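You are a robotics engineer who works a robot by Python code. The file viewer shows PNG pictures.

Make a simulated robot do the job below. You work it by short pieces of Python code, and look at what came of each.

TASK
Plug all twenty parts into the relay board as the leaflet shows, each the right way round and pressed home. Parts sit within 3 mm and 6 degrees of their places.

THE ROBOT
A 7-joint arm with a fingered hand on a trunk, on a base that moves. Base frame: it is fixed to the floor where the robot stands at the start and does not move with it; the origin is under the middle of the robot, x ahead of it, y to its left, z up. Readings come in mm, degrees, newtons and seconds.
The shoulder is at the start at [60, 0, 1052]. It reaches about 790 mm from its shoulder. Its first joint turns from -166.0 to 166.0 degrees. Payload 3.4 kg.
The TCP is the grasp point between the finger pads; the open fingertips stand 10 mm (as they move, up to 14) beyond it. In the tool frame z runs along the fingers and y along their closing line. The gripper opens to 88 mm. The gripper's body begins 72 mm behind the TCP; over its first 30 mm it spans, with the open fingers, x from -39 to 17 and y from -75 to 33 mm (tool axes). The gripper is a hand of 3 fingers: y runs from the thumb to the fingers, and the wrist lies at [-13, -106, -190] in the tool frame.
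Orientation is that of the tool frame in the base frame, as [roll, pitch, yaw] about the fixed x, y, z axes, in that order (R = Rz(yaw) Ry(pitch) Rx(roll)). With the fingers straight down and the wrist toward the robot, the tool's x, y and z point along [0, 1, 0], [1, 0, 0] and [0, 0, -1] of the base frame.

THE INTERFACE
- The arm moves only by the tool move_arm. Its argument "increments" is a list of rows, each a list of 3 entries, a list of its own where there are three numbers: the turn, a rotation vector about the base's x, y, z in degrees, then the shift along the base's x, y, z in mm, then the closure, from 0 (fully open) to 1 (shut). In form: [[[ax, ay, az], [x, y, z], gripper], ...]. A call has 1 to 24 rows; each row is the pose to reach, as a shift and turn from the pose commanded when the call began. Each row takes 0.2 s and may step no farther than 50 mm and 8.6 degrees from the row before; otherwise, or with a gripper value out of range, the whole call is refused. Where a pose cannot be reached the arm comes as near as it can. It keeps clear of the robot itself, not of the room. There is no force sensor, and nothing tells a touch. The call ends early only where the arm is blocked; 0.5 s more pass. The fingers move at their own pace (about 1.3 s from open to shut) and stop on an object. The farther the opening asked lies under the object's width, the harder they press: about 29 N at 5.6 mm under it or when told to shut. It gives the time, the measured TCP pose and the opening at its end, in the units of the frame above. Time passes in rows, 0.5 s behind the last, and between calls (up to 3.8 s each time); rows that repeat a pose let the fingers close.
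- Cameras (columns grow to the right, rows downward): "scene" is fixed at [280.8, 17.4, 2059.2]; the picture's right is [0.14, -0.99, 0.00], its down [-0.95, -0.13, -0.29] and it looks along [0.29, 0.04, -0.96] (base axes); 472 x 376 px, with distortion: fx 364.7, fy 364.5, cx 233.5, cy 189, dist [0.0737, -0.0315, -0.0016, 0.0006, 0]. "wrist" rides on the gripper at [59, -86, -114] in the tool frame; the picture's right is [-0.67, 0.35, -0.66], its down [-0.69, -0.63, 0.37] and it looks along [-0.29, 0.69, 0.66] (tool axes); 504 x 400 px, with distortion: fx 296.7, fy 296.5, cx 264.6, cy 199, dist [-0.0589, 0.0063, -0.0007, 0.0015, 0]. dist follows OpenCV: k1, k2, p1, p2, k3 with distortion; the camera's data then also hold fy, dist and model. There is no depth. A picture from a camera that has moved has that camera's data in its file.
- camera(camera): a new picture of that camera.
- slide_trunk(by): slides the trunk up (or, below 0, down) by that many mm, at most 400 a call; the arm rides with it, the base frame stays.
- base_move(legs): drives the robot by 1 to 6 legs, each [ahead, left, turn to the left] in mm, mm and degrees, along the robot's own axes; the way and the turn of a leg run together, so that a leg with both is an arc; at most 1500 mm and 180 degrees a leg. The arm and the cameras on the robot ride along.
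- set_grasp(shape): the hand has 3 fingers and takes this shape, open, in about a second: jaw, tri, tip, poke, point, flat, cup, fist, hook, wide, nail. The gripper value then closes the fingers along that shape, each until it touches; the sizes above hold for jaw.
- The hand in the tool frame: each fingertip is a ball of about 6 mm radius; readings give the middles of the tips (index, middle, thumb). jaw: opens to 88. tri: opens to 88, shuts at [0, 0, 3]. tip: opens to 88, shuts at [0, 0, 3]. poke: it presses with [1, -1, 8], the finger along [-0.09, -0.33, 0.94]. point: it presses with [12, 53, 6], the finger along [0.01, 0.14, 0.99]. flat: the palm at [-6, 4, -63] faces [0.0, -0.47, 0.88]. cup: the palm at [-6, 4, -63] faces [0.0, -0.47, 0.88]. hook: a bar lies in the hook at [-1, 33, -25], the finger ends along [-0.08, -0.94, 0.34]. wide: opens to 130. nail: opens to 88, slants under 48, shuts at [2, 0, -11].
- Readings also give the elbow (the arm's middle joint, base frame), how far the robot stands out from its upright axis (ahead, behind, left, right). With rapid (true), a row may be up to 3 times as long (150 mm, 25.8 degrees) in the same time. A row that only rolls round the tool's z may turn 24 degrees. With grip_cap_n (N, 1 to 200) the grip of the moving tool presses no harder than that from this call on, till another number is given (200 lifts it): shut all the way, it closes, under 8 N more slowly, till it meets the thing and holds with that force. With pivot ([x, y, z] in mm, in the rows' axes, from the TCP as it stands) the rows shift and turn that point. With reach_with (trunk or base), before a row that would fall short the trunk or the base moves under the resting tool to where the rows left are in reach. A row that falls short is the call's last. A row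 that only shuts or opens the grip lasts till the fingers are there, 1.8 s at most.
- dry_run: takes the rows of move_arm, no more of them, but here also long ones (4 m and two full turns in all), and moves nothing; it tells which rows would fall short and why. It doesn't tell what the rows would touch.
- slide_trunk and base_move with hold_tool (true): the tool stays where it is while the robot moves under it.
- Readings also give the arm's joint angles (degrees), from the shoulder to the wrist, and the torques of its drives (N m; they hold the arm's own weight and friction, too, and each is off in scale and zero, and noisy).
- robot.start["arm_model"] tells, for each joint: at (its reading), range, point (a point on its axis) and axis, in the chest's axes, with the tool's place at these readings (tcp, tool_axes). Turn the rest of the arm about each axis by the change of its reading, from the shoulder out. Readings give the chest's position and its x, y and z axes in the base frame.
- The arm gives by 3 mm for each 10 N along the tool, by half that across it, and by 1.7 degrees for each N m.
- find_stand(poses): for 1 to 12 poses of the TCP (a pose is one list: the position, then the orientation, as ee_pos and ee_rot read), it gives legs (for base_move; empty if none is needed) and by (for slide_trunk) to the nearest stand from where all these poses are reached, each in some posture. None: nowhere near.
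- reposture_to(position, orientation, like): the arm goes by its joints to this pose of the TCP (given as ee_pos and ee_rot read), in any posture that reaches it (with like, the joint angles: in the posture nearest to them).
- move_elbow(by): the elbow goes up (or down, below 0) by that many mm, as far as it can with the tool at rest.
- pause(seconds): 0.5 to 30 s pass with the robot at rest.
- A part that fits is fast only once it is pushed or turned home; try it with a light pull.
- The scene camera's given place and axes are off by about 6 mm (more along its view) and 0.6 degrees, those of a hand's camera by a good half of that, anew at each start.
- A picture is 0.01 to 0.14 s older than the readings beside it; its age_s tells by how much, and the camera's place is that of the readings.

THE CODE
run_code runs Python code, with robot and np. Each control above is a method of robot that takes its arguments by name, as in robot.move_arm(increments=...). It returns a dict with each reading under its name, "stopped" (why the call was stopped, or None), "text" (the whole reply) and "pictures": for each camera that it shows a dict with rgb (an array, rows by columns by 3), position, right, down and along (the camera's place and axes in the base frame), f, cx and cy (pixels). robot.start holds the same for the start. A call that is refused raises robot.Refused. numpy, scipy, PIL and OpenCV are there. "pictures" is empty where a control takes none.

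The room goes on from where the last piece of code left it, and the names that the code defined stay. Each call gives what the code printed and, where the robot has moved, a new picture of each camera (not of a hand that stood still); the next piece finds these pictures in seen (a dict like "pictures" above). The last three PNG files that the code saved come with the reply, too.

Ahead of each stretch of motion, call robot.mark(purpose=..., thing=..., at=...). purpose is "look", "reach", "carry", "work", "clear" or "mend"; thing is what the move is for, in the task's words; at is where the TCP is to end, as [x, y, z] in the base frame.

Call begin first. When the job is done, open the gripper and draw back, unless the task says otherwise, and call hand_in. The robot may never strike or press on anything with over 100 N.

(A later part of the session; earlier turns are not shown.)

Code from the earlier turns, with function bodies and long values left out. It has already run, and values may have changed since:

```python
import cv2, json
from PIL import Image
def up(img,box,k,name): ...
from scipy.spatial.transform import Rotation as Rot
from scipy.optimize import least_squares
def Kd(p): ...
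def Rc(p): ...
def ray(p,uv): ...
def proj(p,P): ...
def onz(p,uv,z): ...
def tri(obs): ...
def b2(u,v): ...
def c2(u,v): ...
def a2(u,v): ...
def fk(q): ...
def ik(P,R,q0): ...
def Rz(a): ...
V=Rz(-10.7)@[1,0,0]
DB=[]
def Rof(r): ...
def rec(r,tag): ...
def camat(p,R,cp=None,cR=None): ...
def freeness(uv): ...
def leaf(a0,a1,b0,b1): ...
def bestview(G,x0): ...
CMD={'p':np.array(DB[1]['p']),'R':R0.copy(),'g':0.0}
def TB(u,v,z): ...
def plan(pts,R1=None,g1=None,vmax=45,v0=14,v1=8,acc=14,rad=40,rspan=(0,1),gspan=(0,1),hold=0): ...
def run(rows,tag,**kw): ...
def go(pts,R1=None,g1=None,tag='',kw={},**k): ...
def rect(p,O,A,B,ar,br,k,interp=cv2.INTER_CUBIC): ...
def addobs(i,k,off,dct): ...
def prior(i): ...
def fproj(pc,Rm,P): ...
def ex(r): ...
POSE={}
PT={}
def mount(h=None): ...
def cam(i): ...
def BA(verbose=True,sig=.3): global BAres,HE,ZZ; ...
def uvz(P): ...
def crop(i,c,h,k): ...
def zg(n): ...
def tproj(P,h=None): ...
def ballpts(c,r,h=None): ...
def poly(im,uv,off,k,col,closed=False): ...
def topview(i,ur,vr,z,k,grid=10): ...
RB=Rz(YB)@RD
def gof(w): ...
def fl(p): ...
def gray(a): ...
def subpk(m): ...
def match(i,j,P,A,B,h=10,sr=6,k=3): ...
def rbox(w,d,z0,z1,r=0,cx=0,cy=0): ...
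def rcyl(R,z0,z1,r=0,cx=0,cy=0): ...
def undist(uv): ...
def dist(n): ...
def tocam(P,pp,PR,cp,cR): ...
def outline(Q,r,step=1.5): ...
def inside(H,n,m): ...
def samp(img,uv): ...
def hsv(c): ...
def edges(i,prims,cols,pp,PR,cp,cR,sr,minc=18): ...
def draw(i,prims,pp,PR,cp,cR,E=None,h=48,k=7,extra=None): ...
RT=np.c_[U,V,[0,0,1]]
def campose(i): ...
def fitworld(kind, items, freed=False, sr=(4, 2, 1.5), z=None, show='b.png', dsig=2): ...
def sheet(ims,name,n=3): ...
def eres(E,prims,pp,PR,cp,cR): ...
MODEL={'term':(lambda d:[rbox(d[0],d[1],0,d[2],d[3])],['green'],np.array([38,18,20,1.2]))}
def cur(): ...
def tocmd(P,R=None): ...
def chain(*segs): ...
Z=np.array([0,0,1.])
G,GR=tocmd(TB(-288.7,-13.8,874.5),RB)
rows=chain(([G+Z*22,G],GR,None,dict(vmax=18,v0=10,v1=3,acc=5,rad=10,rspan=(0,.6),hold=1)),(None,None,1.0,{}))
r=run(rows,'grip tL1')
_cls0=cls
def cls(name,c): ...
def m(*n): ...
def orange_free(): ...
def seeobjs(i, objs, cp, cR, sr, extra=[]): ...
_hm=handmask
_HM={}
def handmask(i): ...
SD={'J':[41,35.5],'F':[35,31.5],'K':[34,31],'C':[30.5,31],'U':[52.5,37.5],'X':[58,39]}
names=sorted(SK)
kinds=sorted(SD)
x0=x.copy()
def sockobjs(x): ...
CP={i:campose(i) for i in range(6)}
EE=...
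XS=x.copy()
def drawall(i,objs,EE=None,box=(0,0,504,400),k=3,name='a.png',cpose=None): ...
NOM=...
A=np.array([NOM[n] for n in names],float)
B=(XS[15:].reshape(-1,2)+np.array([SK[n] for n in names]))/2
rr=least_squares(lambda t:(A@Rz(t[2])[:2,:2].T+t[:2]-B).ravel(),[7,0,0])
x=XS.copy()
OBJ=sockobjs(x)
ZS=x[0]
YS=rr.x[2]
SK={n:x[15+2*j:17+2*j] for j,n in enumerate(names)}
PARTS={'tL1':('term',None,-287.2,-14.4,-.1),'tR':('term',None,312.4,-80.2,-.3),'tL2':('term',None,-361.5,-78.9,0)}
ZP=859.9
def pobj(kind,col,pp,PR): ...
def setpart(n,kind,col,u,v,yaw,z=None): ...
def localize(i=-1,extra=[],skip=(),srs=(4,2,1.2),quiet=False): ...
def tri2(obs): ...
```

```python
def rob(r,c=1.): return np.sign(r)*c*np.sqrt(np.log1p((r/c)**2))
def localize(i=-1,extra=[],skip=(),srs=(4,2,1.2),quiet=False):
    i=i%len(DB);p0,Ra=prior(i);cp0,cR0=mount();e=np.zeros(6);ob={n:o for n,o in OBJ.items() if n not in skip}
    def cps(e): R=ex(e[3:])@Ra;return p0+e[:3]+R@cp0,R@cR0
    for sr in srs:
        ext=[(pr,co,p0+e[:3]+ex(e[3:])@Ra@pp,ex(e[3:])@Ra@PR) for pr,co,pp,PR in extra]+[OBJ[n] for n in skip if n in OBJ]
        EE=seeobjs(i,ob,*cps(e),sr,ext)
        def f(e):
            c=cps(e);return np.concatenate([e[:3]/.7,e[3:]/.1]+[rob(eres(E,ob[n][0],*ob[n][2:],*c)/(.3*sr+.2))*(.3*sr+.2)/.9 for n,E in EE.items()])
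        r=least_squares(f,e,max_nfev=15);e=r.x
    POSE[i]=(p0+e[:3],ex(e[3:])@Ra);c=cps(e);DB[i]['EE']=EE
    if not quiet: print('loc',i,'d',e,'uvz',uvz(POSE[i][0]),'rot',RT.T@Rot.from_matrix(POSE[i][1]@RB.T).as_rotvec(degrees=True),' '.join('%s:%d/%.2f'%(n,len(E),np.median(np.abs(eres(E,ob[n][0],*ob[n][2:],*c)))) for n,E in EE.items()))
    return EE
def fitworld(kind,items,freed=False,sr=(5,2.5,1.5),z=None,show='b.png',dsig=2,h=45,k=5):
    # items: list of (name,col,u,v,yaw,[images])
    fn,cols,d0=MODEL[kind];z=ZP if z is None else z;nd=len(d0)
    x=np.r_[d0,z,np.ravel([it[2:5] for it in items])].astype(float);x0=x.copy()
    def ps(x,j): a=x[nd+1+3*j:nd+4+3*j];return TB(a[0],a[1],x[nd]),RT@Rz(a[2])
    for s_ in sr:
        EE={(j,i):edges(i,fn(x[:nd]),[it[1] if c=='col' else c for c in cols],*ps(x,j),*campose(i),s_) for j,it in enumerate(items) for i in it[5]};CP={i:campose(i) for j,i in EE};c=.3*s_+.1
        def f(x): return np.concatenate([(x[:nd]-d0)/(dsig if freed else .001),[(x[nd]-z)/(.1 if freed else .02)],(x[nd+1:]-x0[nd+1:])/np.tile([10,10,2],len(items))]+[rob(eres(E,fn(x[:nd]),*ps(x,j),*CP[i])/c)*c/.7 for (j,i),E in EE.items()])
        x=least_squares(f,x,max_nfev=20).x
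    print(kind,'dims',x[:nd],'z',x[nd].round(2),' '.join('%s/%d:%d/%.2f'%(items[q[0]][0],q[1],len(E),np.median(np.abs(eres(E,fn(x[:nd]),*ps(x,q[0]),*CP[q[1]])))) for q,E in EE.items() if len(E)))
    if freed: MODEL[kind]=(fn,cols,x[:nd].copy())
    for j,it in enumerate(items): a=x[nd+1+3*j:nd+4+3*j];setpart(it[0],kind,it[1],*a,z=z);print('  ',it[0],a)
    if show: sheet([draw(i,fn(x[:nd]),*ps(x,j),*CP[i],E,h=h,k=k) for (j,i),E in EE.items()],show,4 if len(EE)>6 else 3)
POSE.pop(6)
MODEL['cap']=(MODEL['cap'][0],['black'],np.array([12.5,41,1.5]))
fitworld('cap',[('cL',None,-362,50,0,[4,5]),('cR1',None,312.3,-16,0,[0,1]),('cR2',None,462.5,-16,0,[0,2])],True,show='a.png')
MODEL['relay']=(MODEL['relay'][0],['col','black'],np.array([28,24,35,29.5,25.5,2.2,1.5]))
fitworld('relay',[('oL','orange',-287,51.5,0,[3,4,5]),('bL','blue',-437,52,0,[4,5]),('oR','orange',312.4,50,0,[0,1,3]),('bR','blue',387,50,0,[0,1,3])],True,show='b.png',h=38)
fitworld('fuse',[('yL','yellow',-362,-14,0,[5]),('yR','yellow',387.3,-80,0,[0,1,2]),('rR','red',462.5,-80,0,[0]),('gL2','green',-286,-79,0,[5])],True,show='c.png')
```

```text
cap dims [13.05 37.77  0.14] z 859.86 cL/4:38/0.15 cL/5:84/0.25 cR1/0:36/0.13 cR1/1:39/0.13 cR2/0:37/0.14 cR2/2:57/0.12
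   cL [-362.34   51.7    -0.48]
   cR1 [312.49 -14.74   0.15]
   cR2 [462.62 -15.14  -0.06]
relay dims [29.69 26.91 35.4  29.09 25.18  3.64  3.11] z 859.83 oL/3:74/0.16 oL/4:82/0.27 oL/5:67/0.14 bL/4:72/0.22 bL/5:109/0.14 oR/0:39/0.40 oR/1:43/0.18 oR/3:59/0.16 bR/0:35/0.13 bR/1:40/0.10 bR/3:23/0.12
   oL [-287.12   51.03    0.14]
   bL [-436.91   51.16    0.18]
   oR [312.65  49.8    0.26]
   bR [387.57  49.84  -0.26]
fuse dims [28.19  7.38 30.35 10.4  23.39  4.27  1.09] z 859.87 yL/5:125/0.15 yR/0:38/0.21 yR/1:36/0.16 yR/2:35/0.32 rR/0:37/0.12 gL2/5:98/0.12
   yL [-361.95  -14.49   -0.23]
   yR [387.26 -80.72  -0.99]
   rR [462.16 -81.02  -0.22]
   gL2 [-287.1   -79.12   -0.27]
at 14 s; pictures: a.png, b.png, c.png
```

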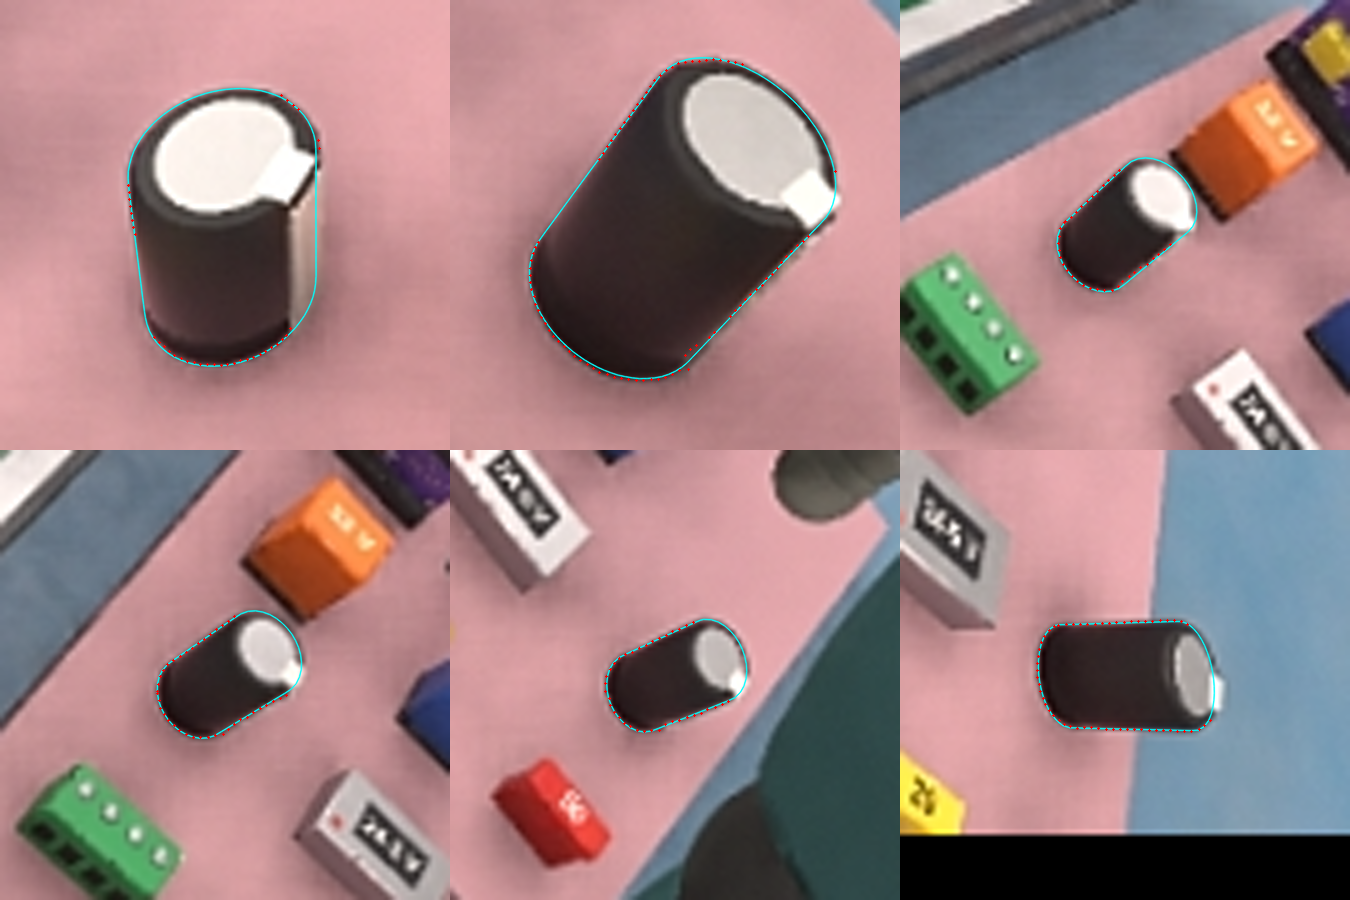

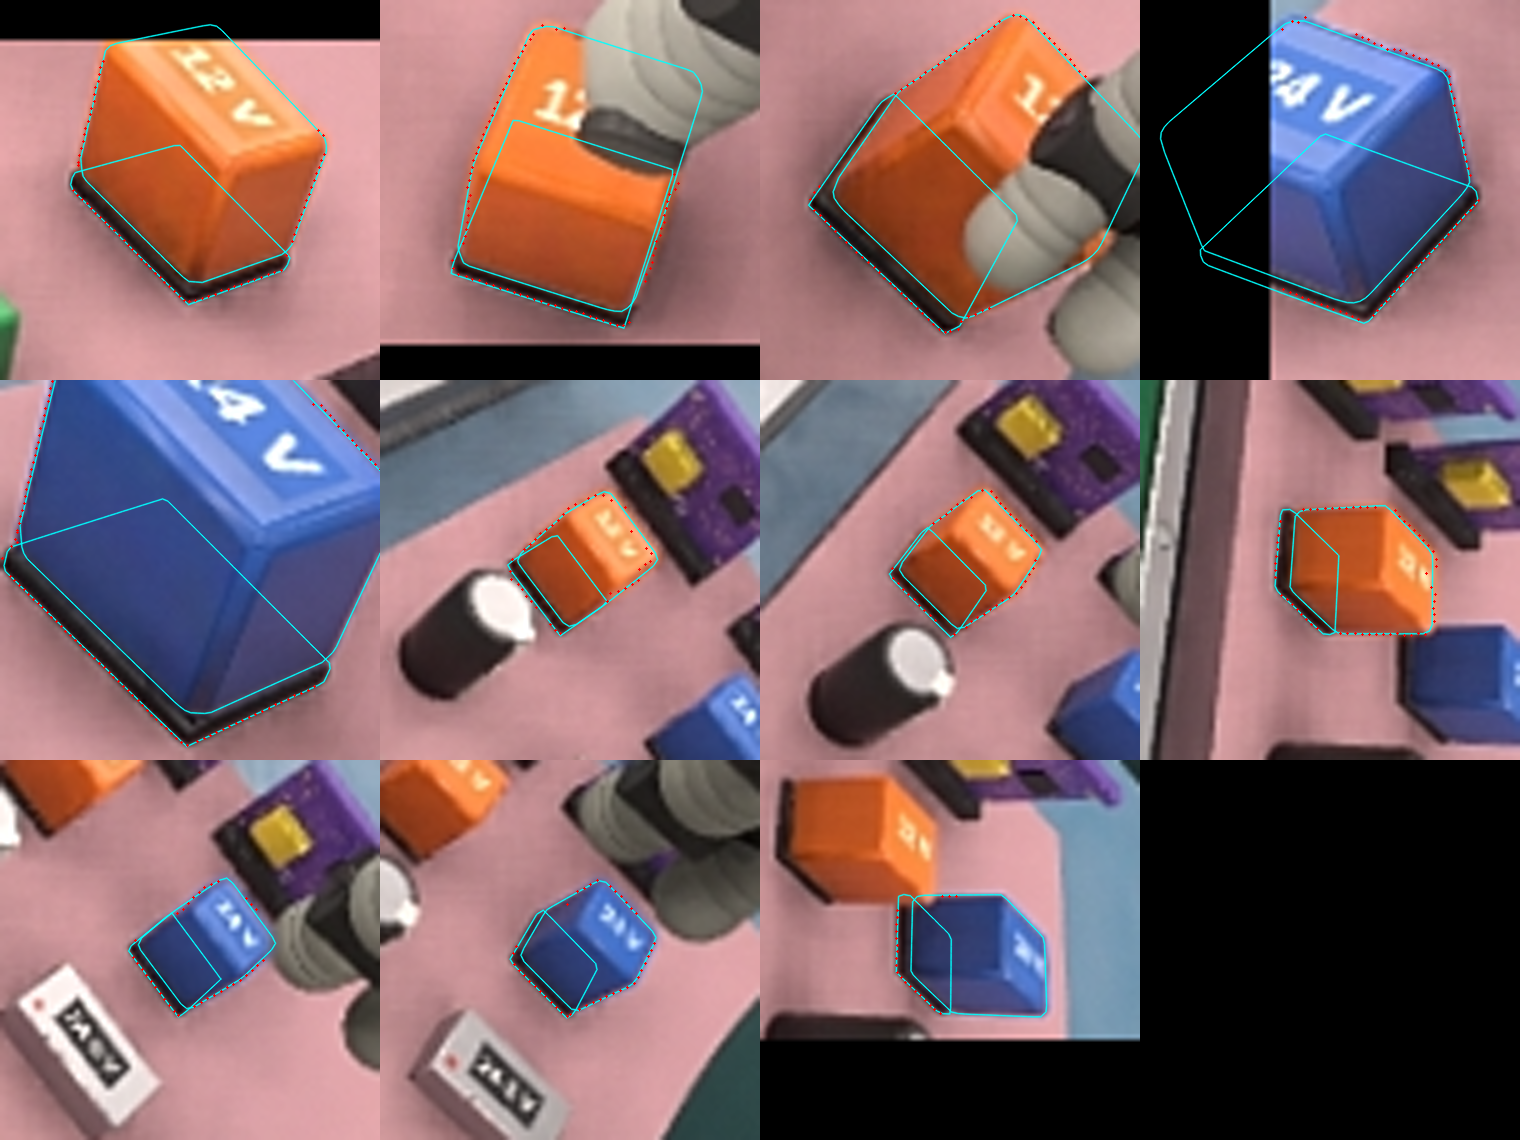

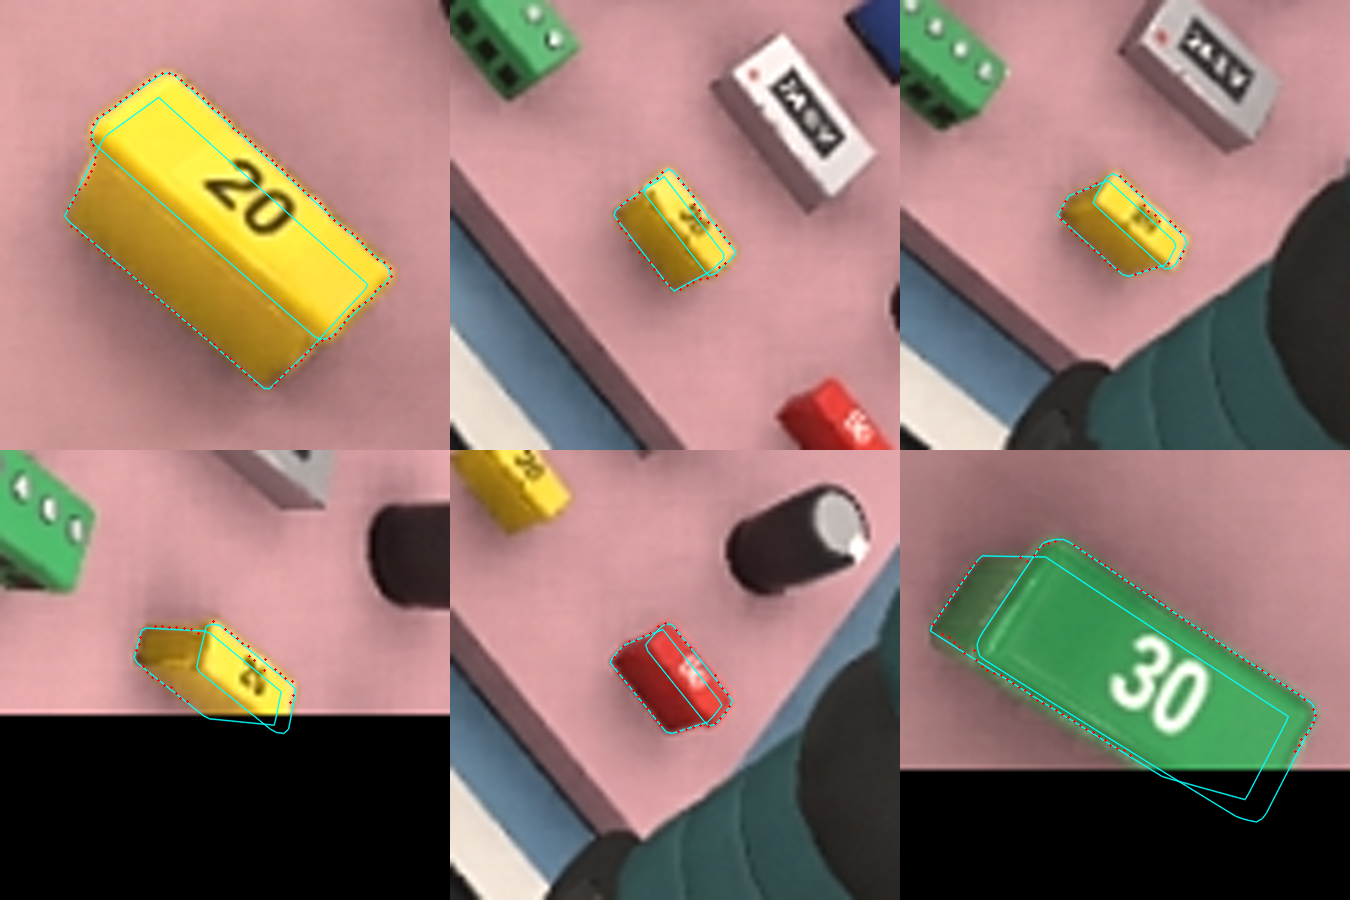

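```python
EE=localize(6,skip=['tL1'])
def inhand(i,kind,col,pp0,PR0,sp=(1.5,1.5,1.5),sa=(3,3,3),srs=(4,2,1.2),piv=None,show=None,quiet=False):
    i=i%len(DB);pr,co,_,_=pobj(kind,col,0,0);cp,cR=mount();e=np.zeros(6);piv=np.array([0,0,3.]) if piv is None else piv
    def ps(e): Rr=ex(e[3:]);return piv+Rr@(pp0-piv)+e[:3],Rr@PR0
    for sr in srs:
        E=edges(i,pr,co,*ps(e),cp,cR,sr);c=.3*sr+.1
        r=least_squares(lambda e:np.r_[e[:3]/sp,e[3:]/sa,rob(eres(E,pr,*ps(e),cp,cR)/c)*c/.6],e,max_nfev=20);e=r.x
    sd=np.sqrt(np.diag(np.linalg.inv(r.jac.T@r.jac)));pp,PR=ps(e)
    if not quiet: print('inhand',i,'d',e,'sd',sd,'base at',pp,'n',len(E),'med',np.median(np.abs(eres(E,pr,pp,PR,cp,cR))).round(2))
    im=draw(i,pr,pp,PR,cp,cR,E,h=55,k=7)
    if show: Image.fromarray(im).save(show)
    return pp,PR,im
def totool(i,pp,PR): p,R=POSE[i%len(DB)];return R.T@(pp-p),R.T@PR
H0=totool(6,*OBJ['tL1'][2:]);print(H0)
pp,PR,im=inhand(6,'term',None,*H0,show='b.png')
drawall(6,OBJ,EE)
```

```text
loc 6 d [ 0.97  0.02 -0.25  0.15  0.09  0.03] uvz [-288.82  -14.52  873.75] rot [0.05 0.1  0.28] U1:69/0.27 tL2:123/0.10 cL:102/0.22 oL:58/0.14 bL:45/0.12 yL:154/0.14 gL2:90/0.32
(array([-1.65,  0.11, 13.85]), array([[-1., -0.,  0.],
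       [-0.,  1.,  0.],
       [-0.,  0., -1.]]))
inhand 6 d [-0.09 -0.55  0.06 -0.21 -0.13 -0.31] sd [0.33 0.77 1.15 2.25 0.96 0.93] base at [-1.76 -0.39 13.91] n 45 med 0.06
at 14 s; pictures: b.png, a.png
```

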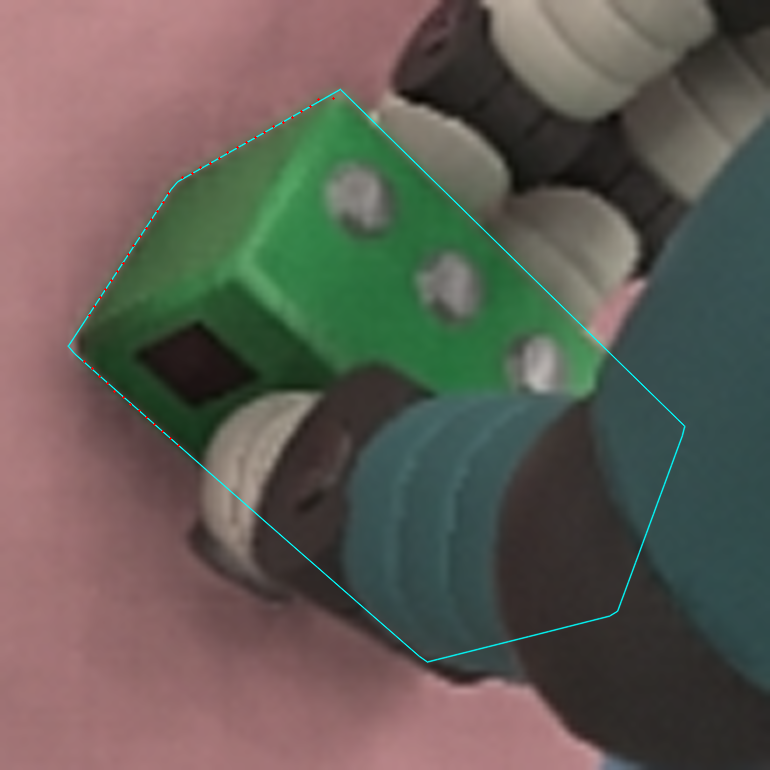

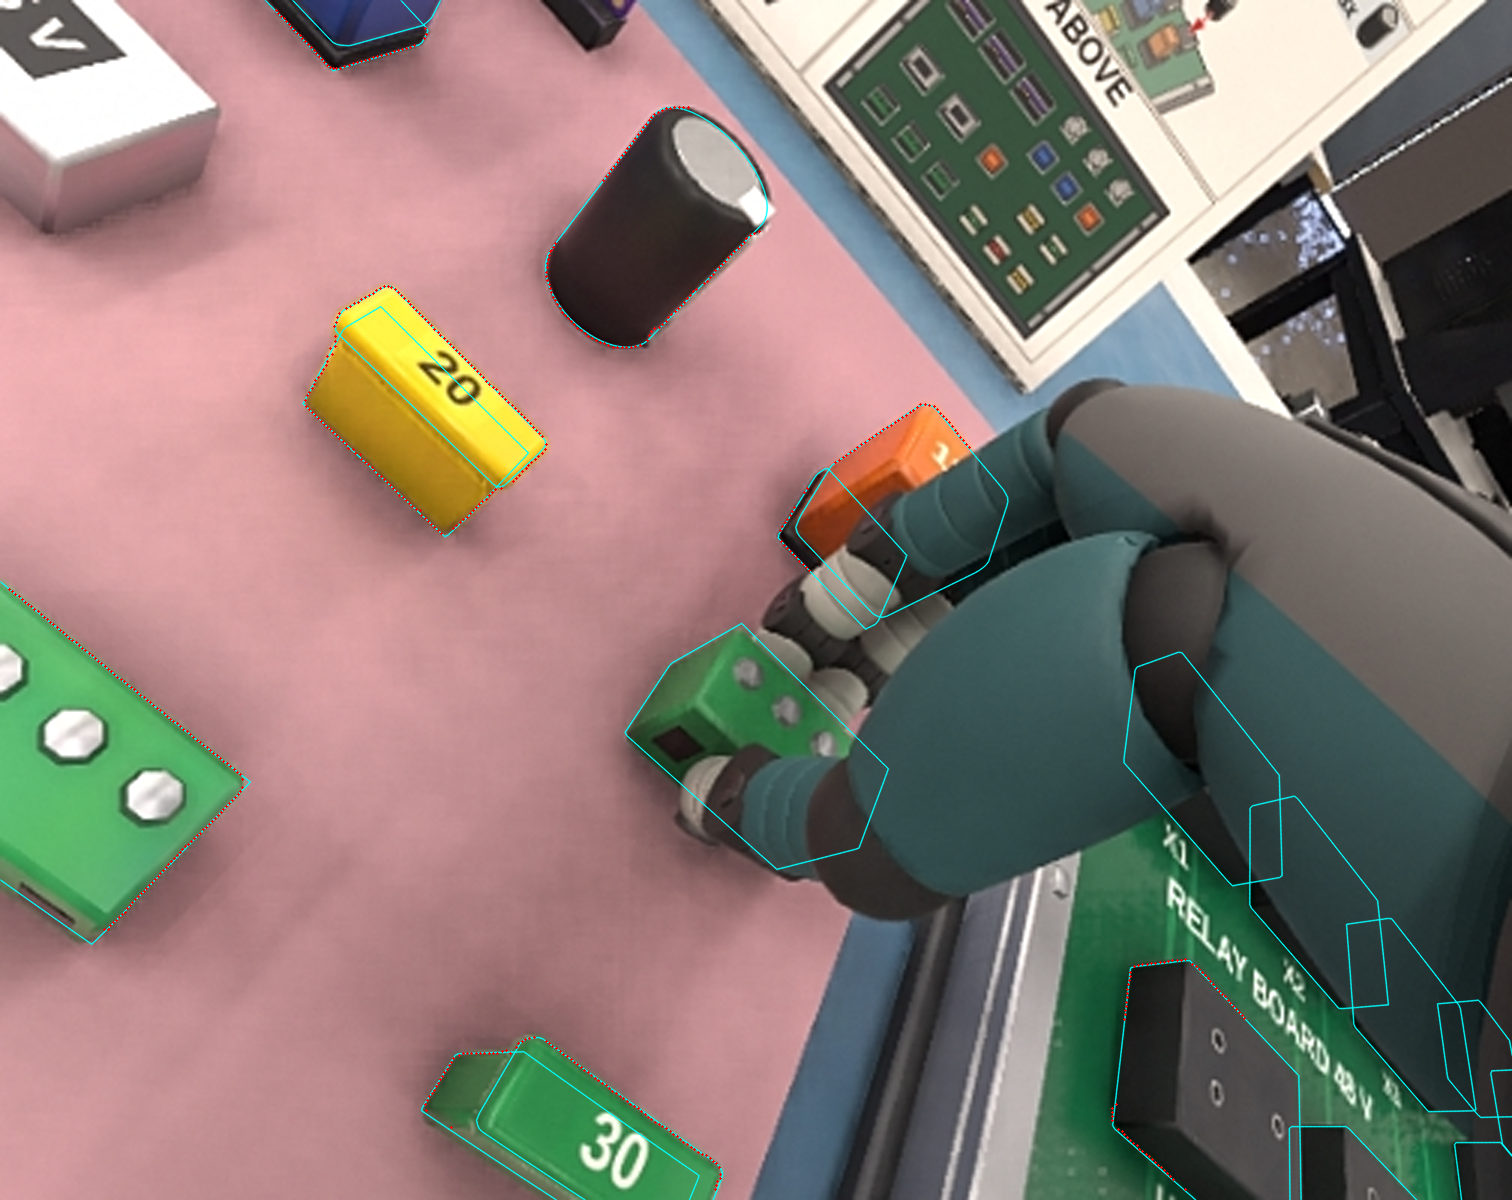

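```python
_HT={}
def thumbmask(i):
    if i not in _HT:
        m=np.zeros((400,504),np.uint8);t=DB[i]['tips'][2]
        def cap(a,b,r0,r1):
            for s_ in np.linspace(0,1,14): cv2.fillPoly(m,[ballpts(a+(b-a)*s_,r0+(r1-r0)*s_).round().astype(np.int32)],1)
        k=np.array([t[0]+2,t[1]*.55-22,-34]);cap(t,k,7.8,9.5);cap(k,np.array([3,-18,-70.]),10,21);_HT[i]=m
    return _HT[i]
_inhand=inhand
def inhand(i,*a,**k):
    global handmask
    sv=handmask;handmask=thumbmask
    try: return _inhand(i,*a,**k)
    finally: handmask=sv
pp,PR,im=inhand(6,'term',None,*H0)
HELD=dict(n='tL1',kind='term',col=None,pp=pp,PR=PR);OBJ.pop('tL1')
def tcp_for(sock,h,pp=None,PR=None):
    pp=HELD['pp'] if pp is None else pp;PR=HELD['PR'] if PR is None else PR
    R=RT@Rz(YS)@PR.T;return TB(*SK[sock],ZS+h)-R@pp,R
P,R=tcp_for('J1',18,*H0);G,GR=tocmd(P,R)
robot.mark(purpose='carry',thing='terminal block to J1',at=fl(P-Z*18))
c=CMD['p']
r=go([c+Z*50,G+Z*14,G],GR,tag='hover J1',v0=6,acc=10,v1=4,rad=[28,25],rspan=(.3,.9))
def report(sock,i=-1):
    p,R=POSE[i%len(DB)];B=p+R@HELD['pp'];Rp=R@HELD['PR'];e=uvz(B)-np.r_[SK[sock],ZS];a=Rot.from_matrix((RT@Rz(YS)).T@Rp).as_rotvec(degrees=True)
    print('  part-socket',sock,e,'tilt/yaw',a);return e,a
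def held_extra(): return [pobj(HELD['kind'],HELD['col'],HELD['pp'],HELD['PR'])]
def look(sock,upd=True,**k):
    i=len(DB)-1
    pp,PR,im=inhand(i,HELD['kind'],HELD['col'],HELD['pp'],HELD['PR'],**k)
    if upd: HELD.update(pp=pp,PR=PR)
    EE=localize(i,held_extra());out=report(sock)
    c=tproj(pp+PR@[0,0,5]);a,off=crop(i,c+[-8,0],55,7)
    Image.fromarray(np.hstack([im,a])).save('a.png');return out
look('J1')
```

```text
inhand 6 d [-0.13 -0.37  0.32 -0.59 -0.43 -0.28] sd [0.27 0.62 0.75 1.51 0.67 0.75] base at [-1.86 -0.14 14.15] n 71 med 0.08
7 hover J1 t 16.7 pos [556.0, 204.3, 911.6] rot [-179.8, 0.1, 79.4] open 11.7 q [21.4, 9.7, 48.8, 130.6, -71.2, 23.1, 87.5] stopped None
   rows 8 meas-cmd [-1.29  0.16 -0.33] cam-cmd [-0.95 -0.85 -1.92] rot [ 0.01  0.12 -0.05] tq [0.36, -4.75, 0.7, -4.08, -0.1, -0.03, -0.01]
inhand 7 d [ 0.19 -0.33 -0.39  0.66 -0.34  0.28] sd [0.26 0.6  0.72 1.54 0.64 0.7 ] base at [-1.74 -0.61 13.75] n 78 med 0.1
loc 7 d [ 0.21  0.72  0.66  0.13  0.11 -0.  ] uvz [-149.62  -72.67  911.46] rot [-0.29  0.01  0.23] F1:23/0.19 F4:41/0.14 J1:98/0.26 J2:108/0.14 J3:92/0.24 K1:66/0.20 K2:9/0.15 U1:73/0.21 X1:103/0.08 oL:89/0.15 gL2:47/0.64
  part-socket J1 [-0.52 -3.03 18.55] tilt/yaw [-0.4  -0.86 -0.11]
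at 17 s; pictures: scene, wrist, a.png
```

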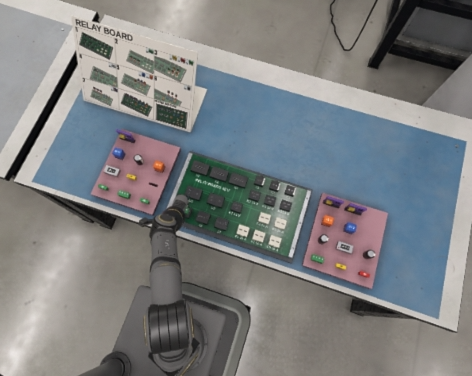

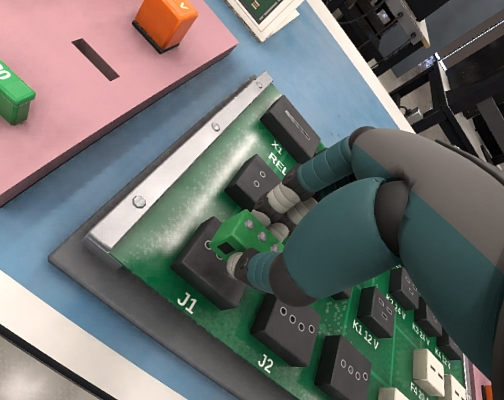

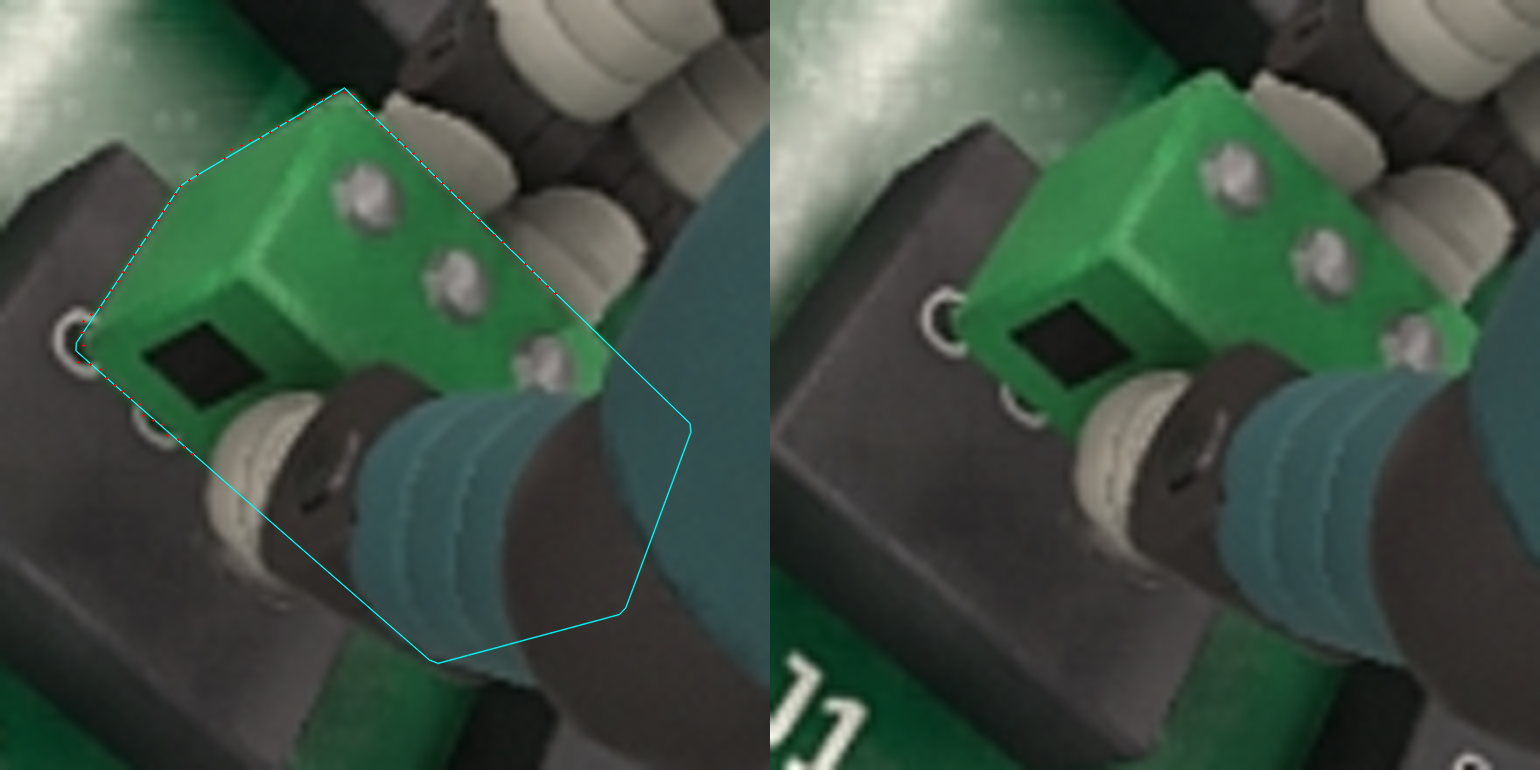

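```python
Image.fromarray(topview(7,(-315,-260),(-35,5),ZP,14,5)).save('b.png')
def step(sock,h,rot=True,tag='',gain=1,**k):
    P,R=tcp_for(sock,h);G,GR=tocmd(P,R)
    kk=dict(vmax=6,v0=4,v1=2,acc=2);kk.update(k)
    return go([G],GR if rot else None,tag=tag or '%s h%g'%(sock,h),**kk)
HELD['PR']=Rot.from_matrix([HELD['PR'],H0[1]]).mean().as_matrix()
r=step('J1',12);look('J1')
```

```text
8 J1 h12 t 17.6 pos [560.6, 202.0, 905.6] rot [179.8, -0.2, 79.3] open 11.7 q [20.2, 11.4, 47.2, 130.5, -76.4, 23.1, 91.9] stopped None
   rows 2 meas-cmd [ 0.55 -0.98  0.21] cam-cmd [-0.95 -1.44 -0.22] rot [-0.16  0.13 -0.27] tq [-0.16, -4.56, 0.59, -4.35, -0.21, 0.06, 0.06]
inhand 8 d [-0.    0.08  0.13  0.71 -0.26  0.05] sd [0.26 0.61 0.74 1.58 0.69 0.75] base at [-1.79 -0.66 13.87] n 78 med 0.12
loc 8 d [ 0.4   0.58  0.39  0.01  0.07 -0.01] uvz [-148.21  -68.45  905.78] rot [0.19 0.15 0.19] F1:14/0.18 F4:35/0.14 J1:82/0.21 J2:92/0.15 J3:95/0.27 K1:73/0.13 K2:10/0.13 U1:71/0.18 X1:109/0.09 oL:85/0.11 gL2:29/0.59
  part-socket J1 [ 0.91  1.25 12.74] tilt/yaw [-0.6  -0.6  -0.21]
at 18 s; pictures: scene, wrist, b.png, a.png
```

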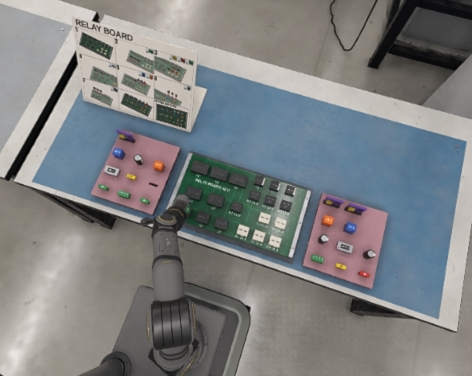

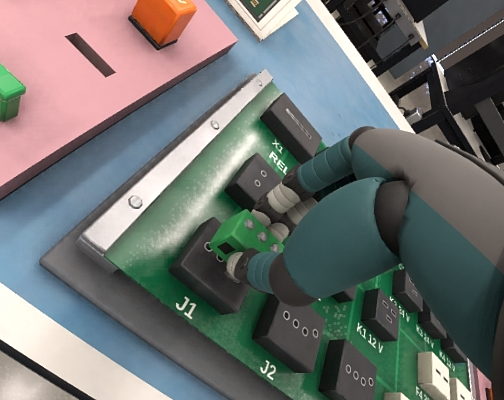

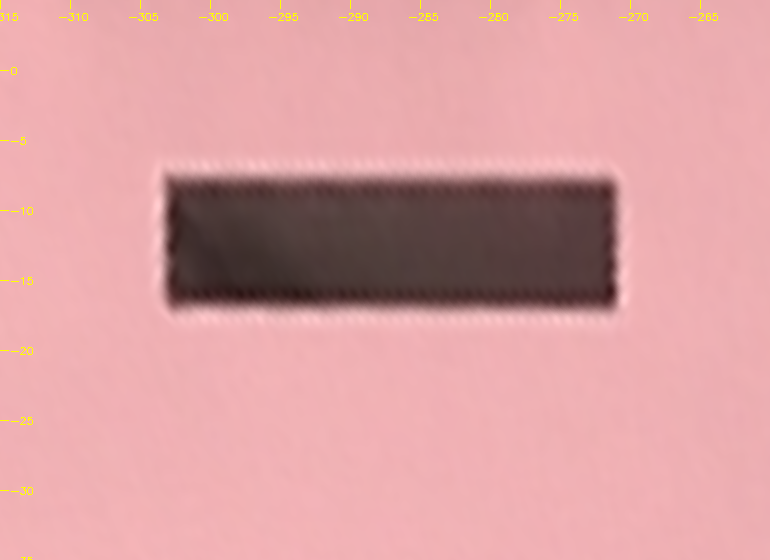

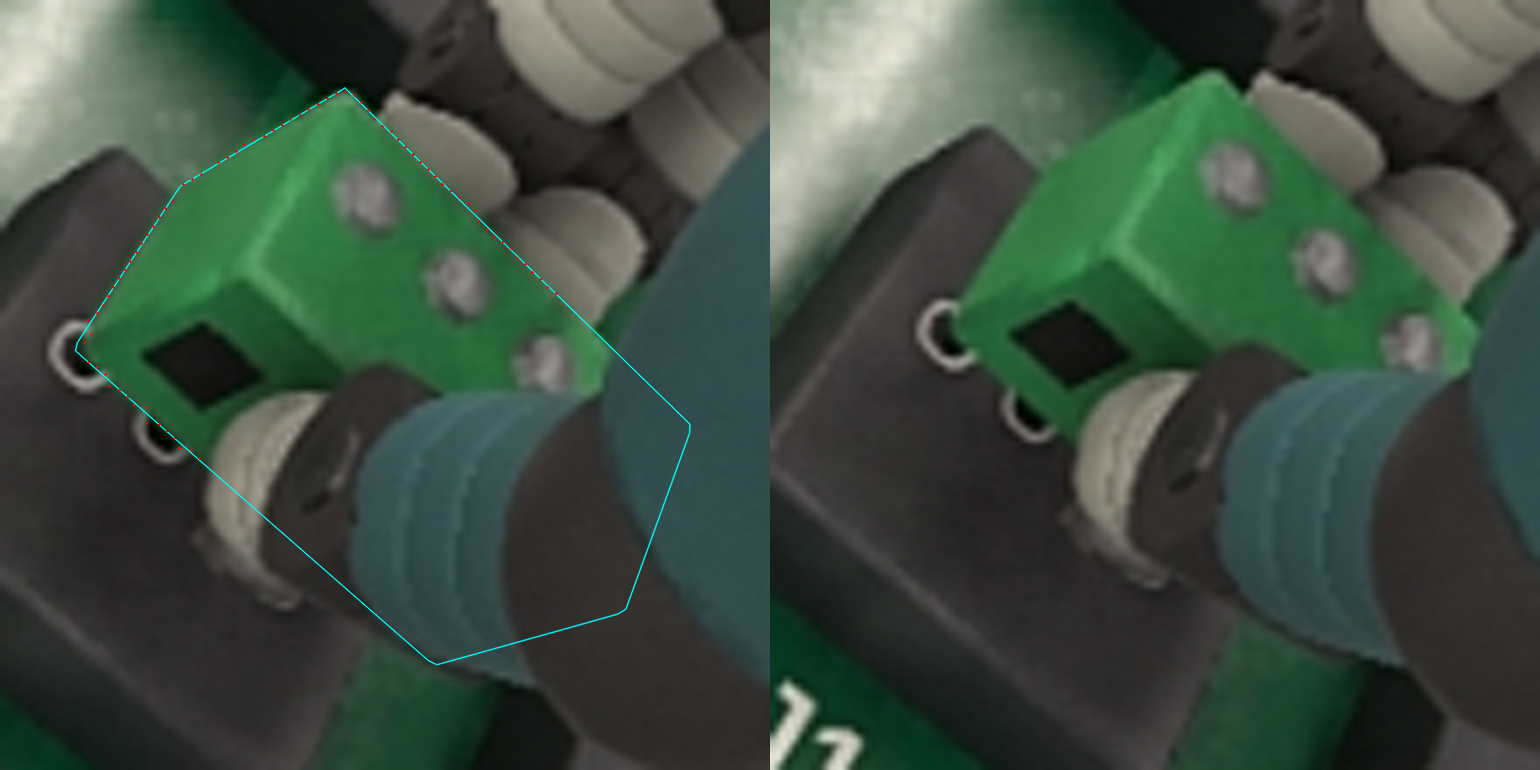

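```python
def errs(a=2):
    for i in range(a,len(DB)):
        d=DB[i]
        if 'cp' in d and i in POSE: print(i,d['tag'],'err uvz',RT.T@(POSE[i][0]-d['cp']),'rot',RT.T@Rot.from_matrix(POSE[i][1]@d['cR'].T).as_rotvec(degrees=True),'dq',np.array(d['q'])-DB[i-1]['q'])
errs()
def jac(q):
    p,R,_=fk(q);J=[]
    for j in range(7):
        q2=np.array(q,float);q2[j]+=.01;p2,R2,_=fk(q2);J.append(np.r_[(p2-p)/.01,Rot.from_matrix(R2@R.T).as_rotvec(degrees=True)/.01])
    return np.array(J).T
print(jac(DB[8]['q']))
```

```text
2 boardR err uvz [ 1.83  0.04 -1.47] rot [ 0.09 -0.05  0.17] dq [-12.3  -5.7  16.9  22.4  -1.6 -29.7  17.2]
3 boardL err uvz [ 2.41 -1.15 -0.25] rot [ 0.14 -0.12  0.12] dq [  2.5 -10.6  44.2   7.8 -19.  -10.7  55.5]
4 leaf1 err uvz [ 0.46  0.15 -2.58] rot [-0.03 -0.27  0.04] dq [ -17.8   38.9    9.5  -23.3 -120.3   -9.3  139.2]
5 hover tL1 err uvz [ 0.56  1.98 -0.16] rot [ 0.08  0.09 -0.2 ] dq [-15.5  17.7   0.9 -11.7  30.3  30.8 -48.3]
6 grip tL1 err uvz [ 0.44  1.26 -0.91] rot [0.13 0.19 0.07] dq [-3.5  4.1 -4.9  1.8 -7.3 -3.4  7.8]
7 hover J1 err uvz [-0.19 -0.96 -0.46] rot [-0.21  0.1  -0.05] dq [ 27.7 -31.6   6.9  31.2  11.8 -21.8  -8.7]
8 J1 h12 err uvz [0.59 0.32 0.39] rot [-0.1  -0.24 -0.21] dq [-1.2  1.7 -1.6 -0.1 -5.2  0.   4.4]
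[[ 2.47 -2.39 -2.25 -6.49 -1.13  0.24  0.18]
 [-6.63  0.88  6.97 -2.28  0.43 -3.76  0.52]
 [-0.   -5.37  0.91 -5.76 -0.61 -0.12  0.14]
 [-0.    0.35  0.19 -0.44  0.55 -0.8   0.61]
 [ 0.    0.94 -0.07  0.89  0.39 -0.03  0.  ]
 [-1.   -0.    0.98  0.15 -0.74 -0.61 -0.8 ]]
at 18 s; pictures: none, as the robot has not moved
```

```python
P,R=tcp_for('J1',7);G,GR=tocmd(P,R)
r=go([G+Z*3.5,G],None,tag='J1 h7',vmax=2.5,v0=2.5,v1=2,acc=2,rad=1);look('J1',upd=False);errs(8)
```

```text
9 J1 h7 t 18.8 pos [557.3, 202.7, 901.9] rot [179.6, -0.3, 79.5] open 11.8 q [19.5, 11.8, 46.6, 131.1, -79.0, 22.8, 94.7] stopped None
   rows 3 meas-cmd [-1.52 -1.29  2.23] cam-cmd [-1.84 -1.02  1.26] rot [-0.1  -0.09 -0.07] tq [0.3, -4.09, 0.58, -2.59, 0.08, -0.06, -0.02]
inhand 9 d [-0.12  0.07 -0.25 -0.37  0.24 -0.31] sd [0.24 0.56 0.7  1.49 0.63 0.65] base at [-1.87 -0.52 13.63] n 79 med 0.08
loc 9 d [ 1.01  0.88  0.44  0.06  0.13 -0.03] uvz [-149.17  -70.78  901.86] rot [0.27 0.33 0.32] F1:22/0.24 F4:9/0.18 J1:70/0.20 J2:93/0.18 J3:101/0.19 K1:74/0.16 U1:72/0.24 X1:106/0.07 oL:81/0.15 gL2:44/0.49
  part-socket J1 [-0.09 -1.05  8.81] tilt/yaw [-0.52 -0.42 -0.07]
8 J1 h12 err uvz [0.59 0.32 0.39] rot [-0.1  -0.24 -0.21] dq [-1.2  1.7 -1.6 -0.1 -5.2  0.   4.4]
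9 J1 h7 err uvz [ 0.4  -0.6   2.18] rot [-0.02 -0.05 -0.08] dq [-0.7  0.4 -0.6  0.6 -2.6 -0.3  2.8]
at 19 s; pictures: scene, wrist, a.png
```

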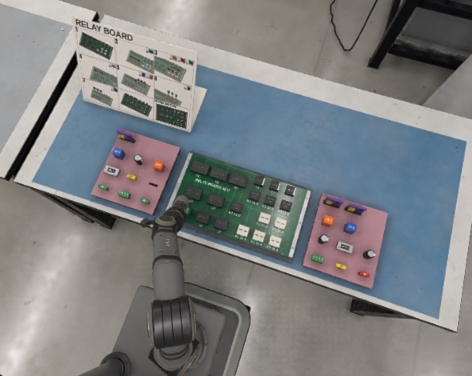

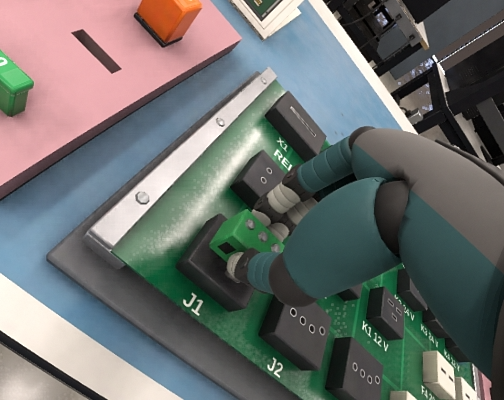

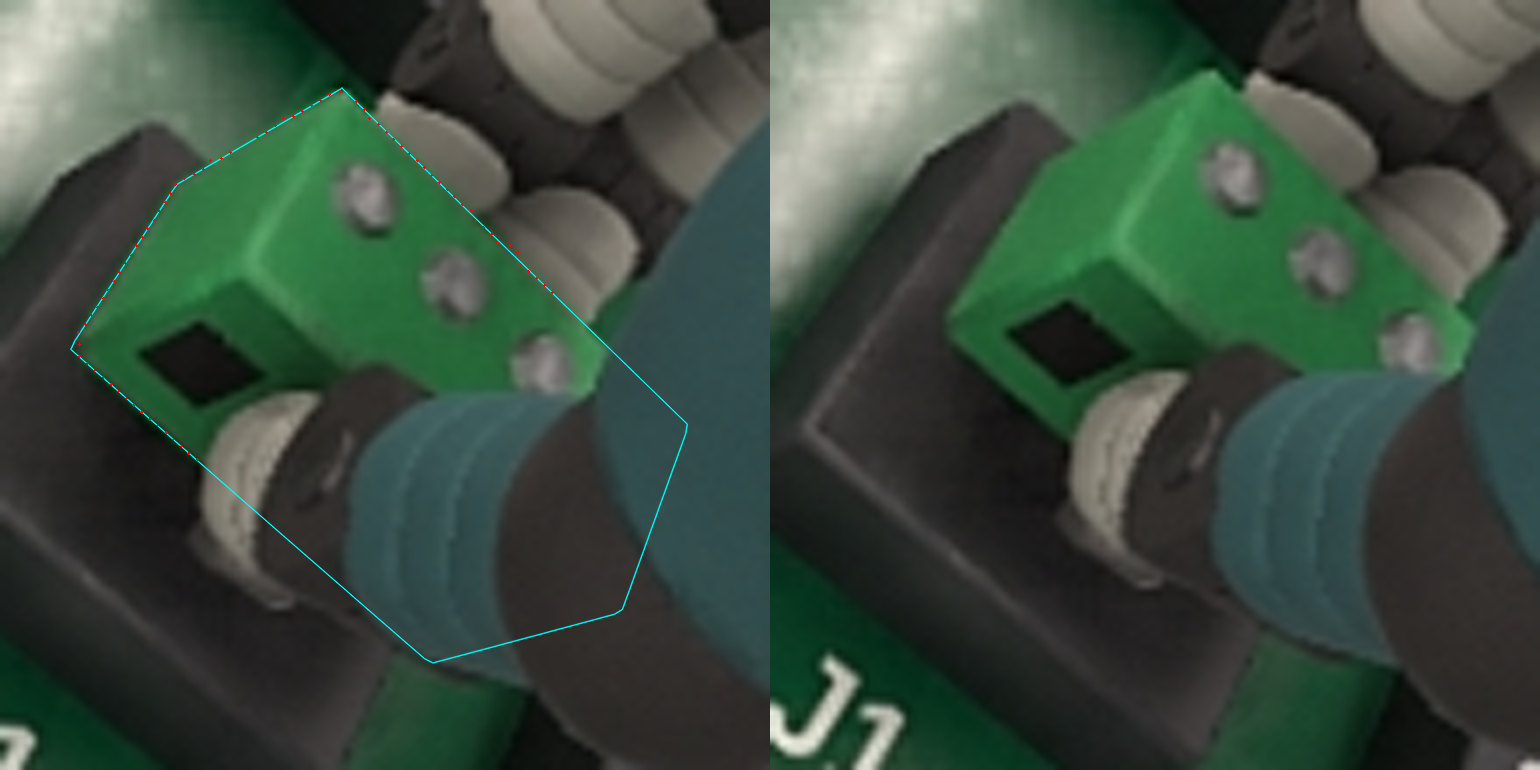

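```python
r=go([CMD['p']+V*1.1-Z*.5],None,tag='J1 slide',vmax=1,v0=1,v1=1);look('J1',upd=False);errs(9)
```

```text
10 J1 slide t 19.5 pos [558.6, 203.1, 902.6] rot [179.6, -0.5, 79.5] open 11.8 q [19.5, 12.0, 46.5, 131.0, -79.2, 22.8, 94.8] stopped None
   rows 2 meas-cmd [-1.3  -0.69  3.43] cam-cmd [-2.38 -0.77  1.43] rot [ 0.1  -0.13 -0.07] tq [-0.09, -2.65, 0.46, -2.57, -0.02, 0.01, -0.03]
inhand 10 d [-0.12 -0.17 -0.47  0.16 -0.14 -0.22] sd [0.24 0.56 0.69 1.51 0.65 0.66] base at [-1.94 -0.85 13.39] n 76 med 0.08
loc 10 d [ 0.56  0.63  0.06  0.08  0.14 -0.02] uvz [-149.23  -70.31  901.67] rot [0.25 0.5  0.34] F1:17/0.28 F4:11/0.13 J1:61/0.33 J2:101/0.15 J3:93/0.27 K1:72/0.15 U1:73/0.23 X1:105/0.09 oL:83/0.17 gL2:43/0.36
  part-socket J1 [-0.19 -0.59  8.62] tilt/yaw [-0.54 -0.25 -0.05]
9 J1 h7 err uvz [ 0.4  -0.6   2.18] rot [-0.02 -0.05 -0.08] dq [-0.7  0.4 -0.6  0.6 -2.6 -0.3  2.8]
10 J1 slide err uvz [ 0.33 -1.23  2.49] rot [-0.04  0.12 -0.06] dq [ 0.   0.2 -0.1 -0.1 -0.2  0.   0.1]
at 20 s; pictures: scene, wrist, a.png
```

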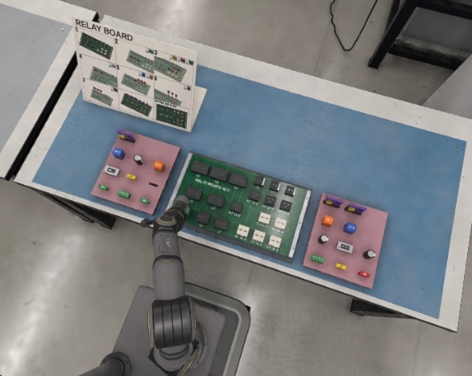

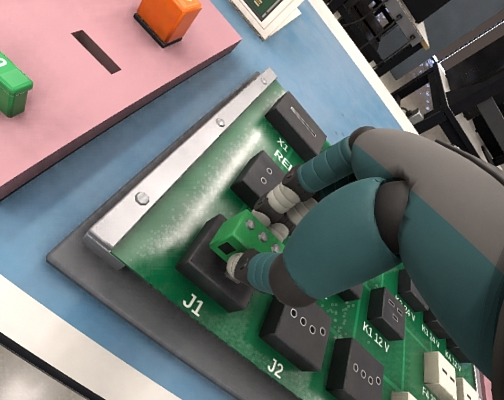

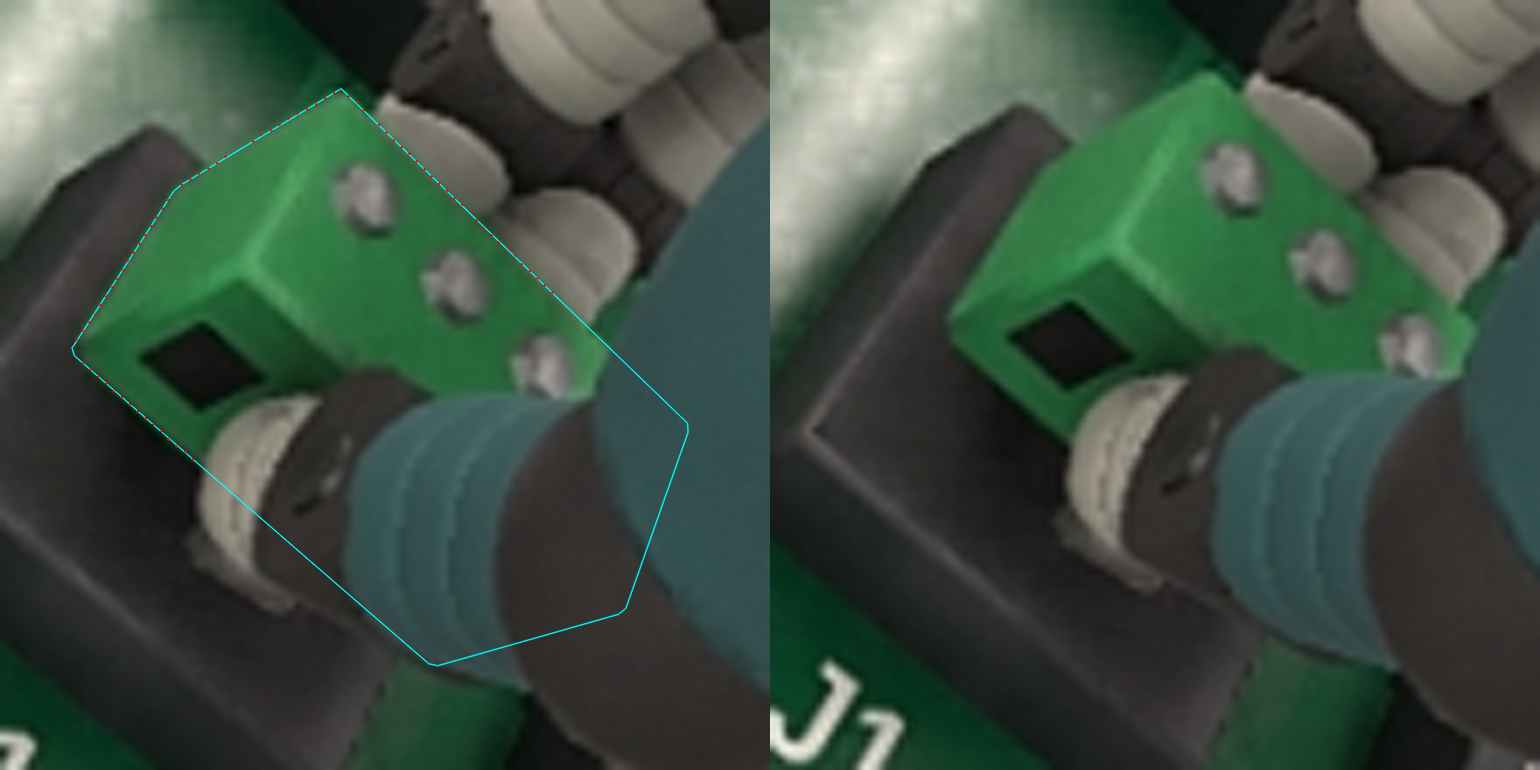

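```python
rows=[[[0,0,0],fl(Z*z+V*v),1.0] for z,v in [(1.5,0),(2.0,.2),(1.0,.2),(-.5,.2),(-1.5,.2)]]
r=run(rows,'J1 ease');look('J1',upd=False);errs(10)
```

```text
11 J1 ease t 21.0 pos [560.0, 203.4, 899.7] rot [179.6, -0.5, 79.4] open 11.7 q [19.1, 12.6, 46.1, 130.8, -80.4, 22.8, 95.8] stopped None
   rows 5 meas-cmd [-0.1  -0.39  2.03] cam-cmd [-1.45 -0.95  0.14] rot [ 0.09 -0.13 -0.17] tq [0.05, -3.05, 0.27, -2.07, -0.01, 0.05, -0.01]
inhand 11 d [-0.13 -0.15 -0.23 -0.42 -0.06  0.04] sd [0.24 0.58 0.71 1.51 0.68 0.67] base at [-1.93 -0.73 13.64] n 77 med 0.07
loc 11 d [ 0.62  0.09  0.78  0.09  0.08 -0.02] uvz [-149.    -68.92  899.54] rot [0.27 0.57 0.22] F1:19/0.30 J1:77/0.30 J2:107/0.14 J3:96/0.21 K1:71/0.17 U1:70/0.22 X1:106/0.10 oL:77/0.12 gL2:33/0.53
  part-socket J1 [0.02 0.8  6.49] tilt/yaw [-0.52 -0.18 -0.17]
10 J1 slide err uvz [ 0.33 -1.23  2.49] rot [-0.04  0.12 -0.06] dq [ 0.   0.2 -0.1 -0.1 -0.2  0.   0.1]
11 J1 ease err uvz [ 0.6  -0.04  1.87] rot [-0.02  0.19 -0.18] dq [-0.4  0.6 -0.4 -0.2 -1.2  0.   1. ]
at 21 s; pictures: scene, wrist, a.png
```

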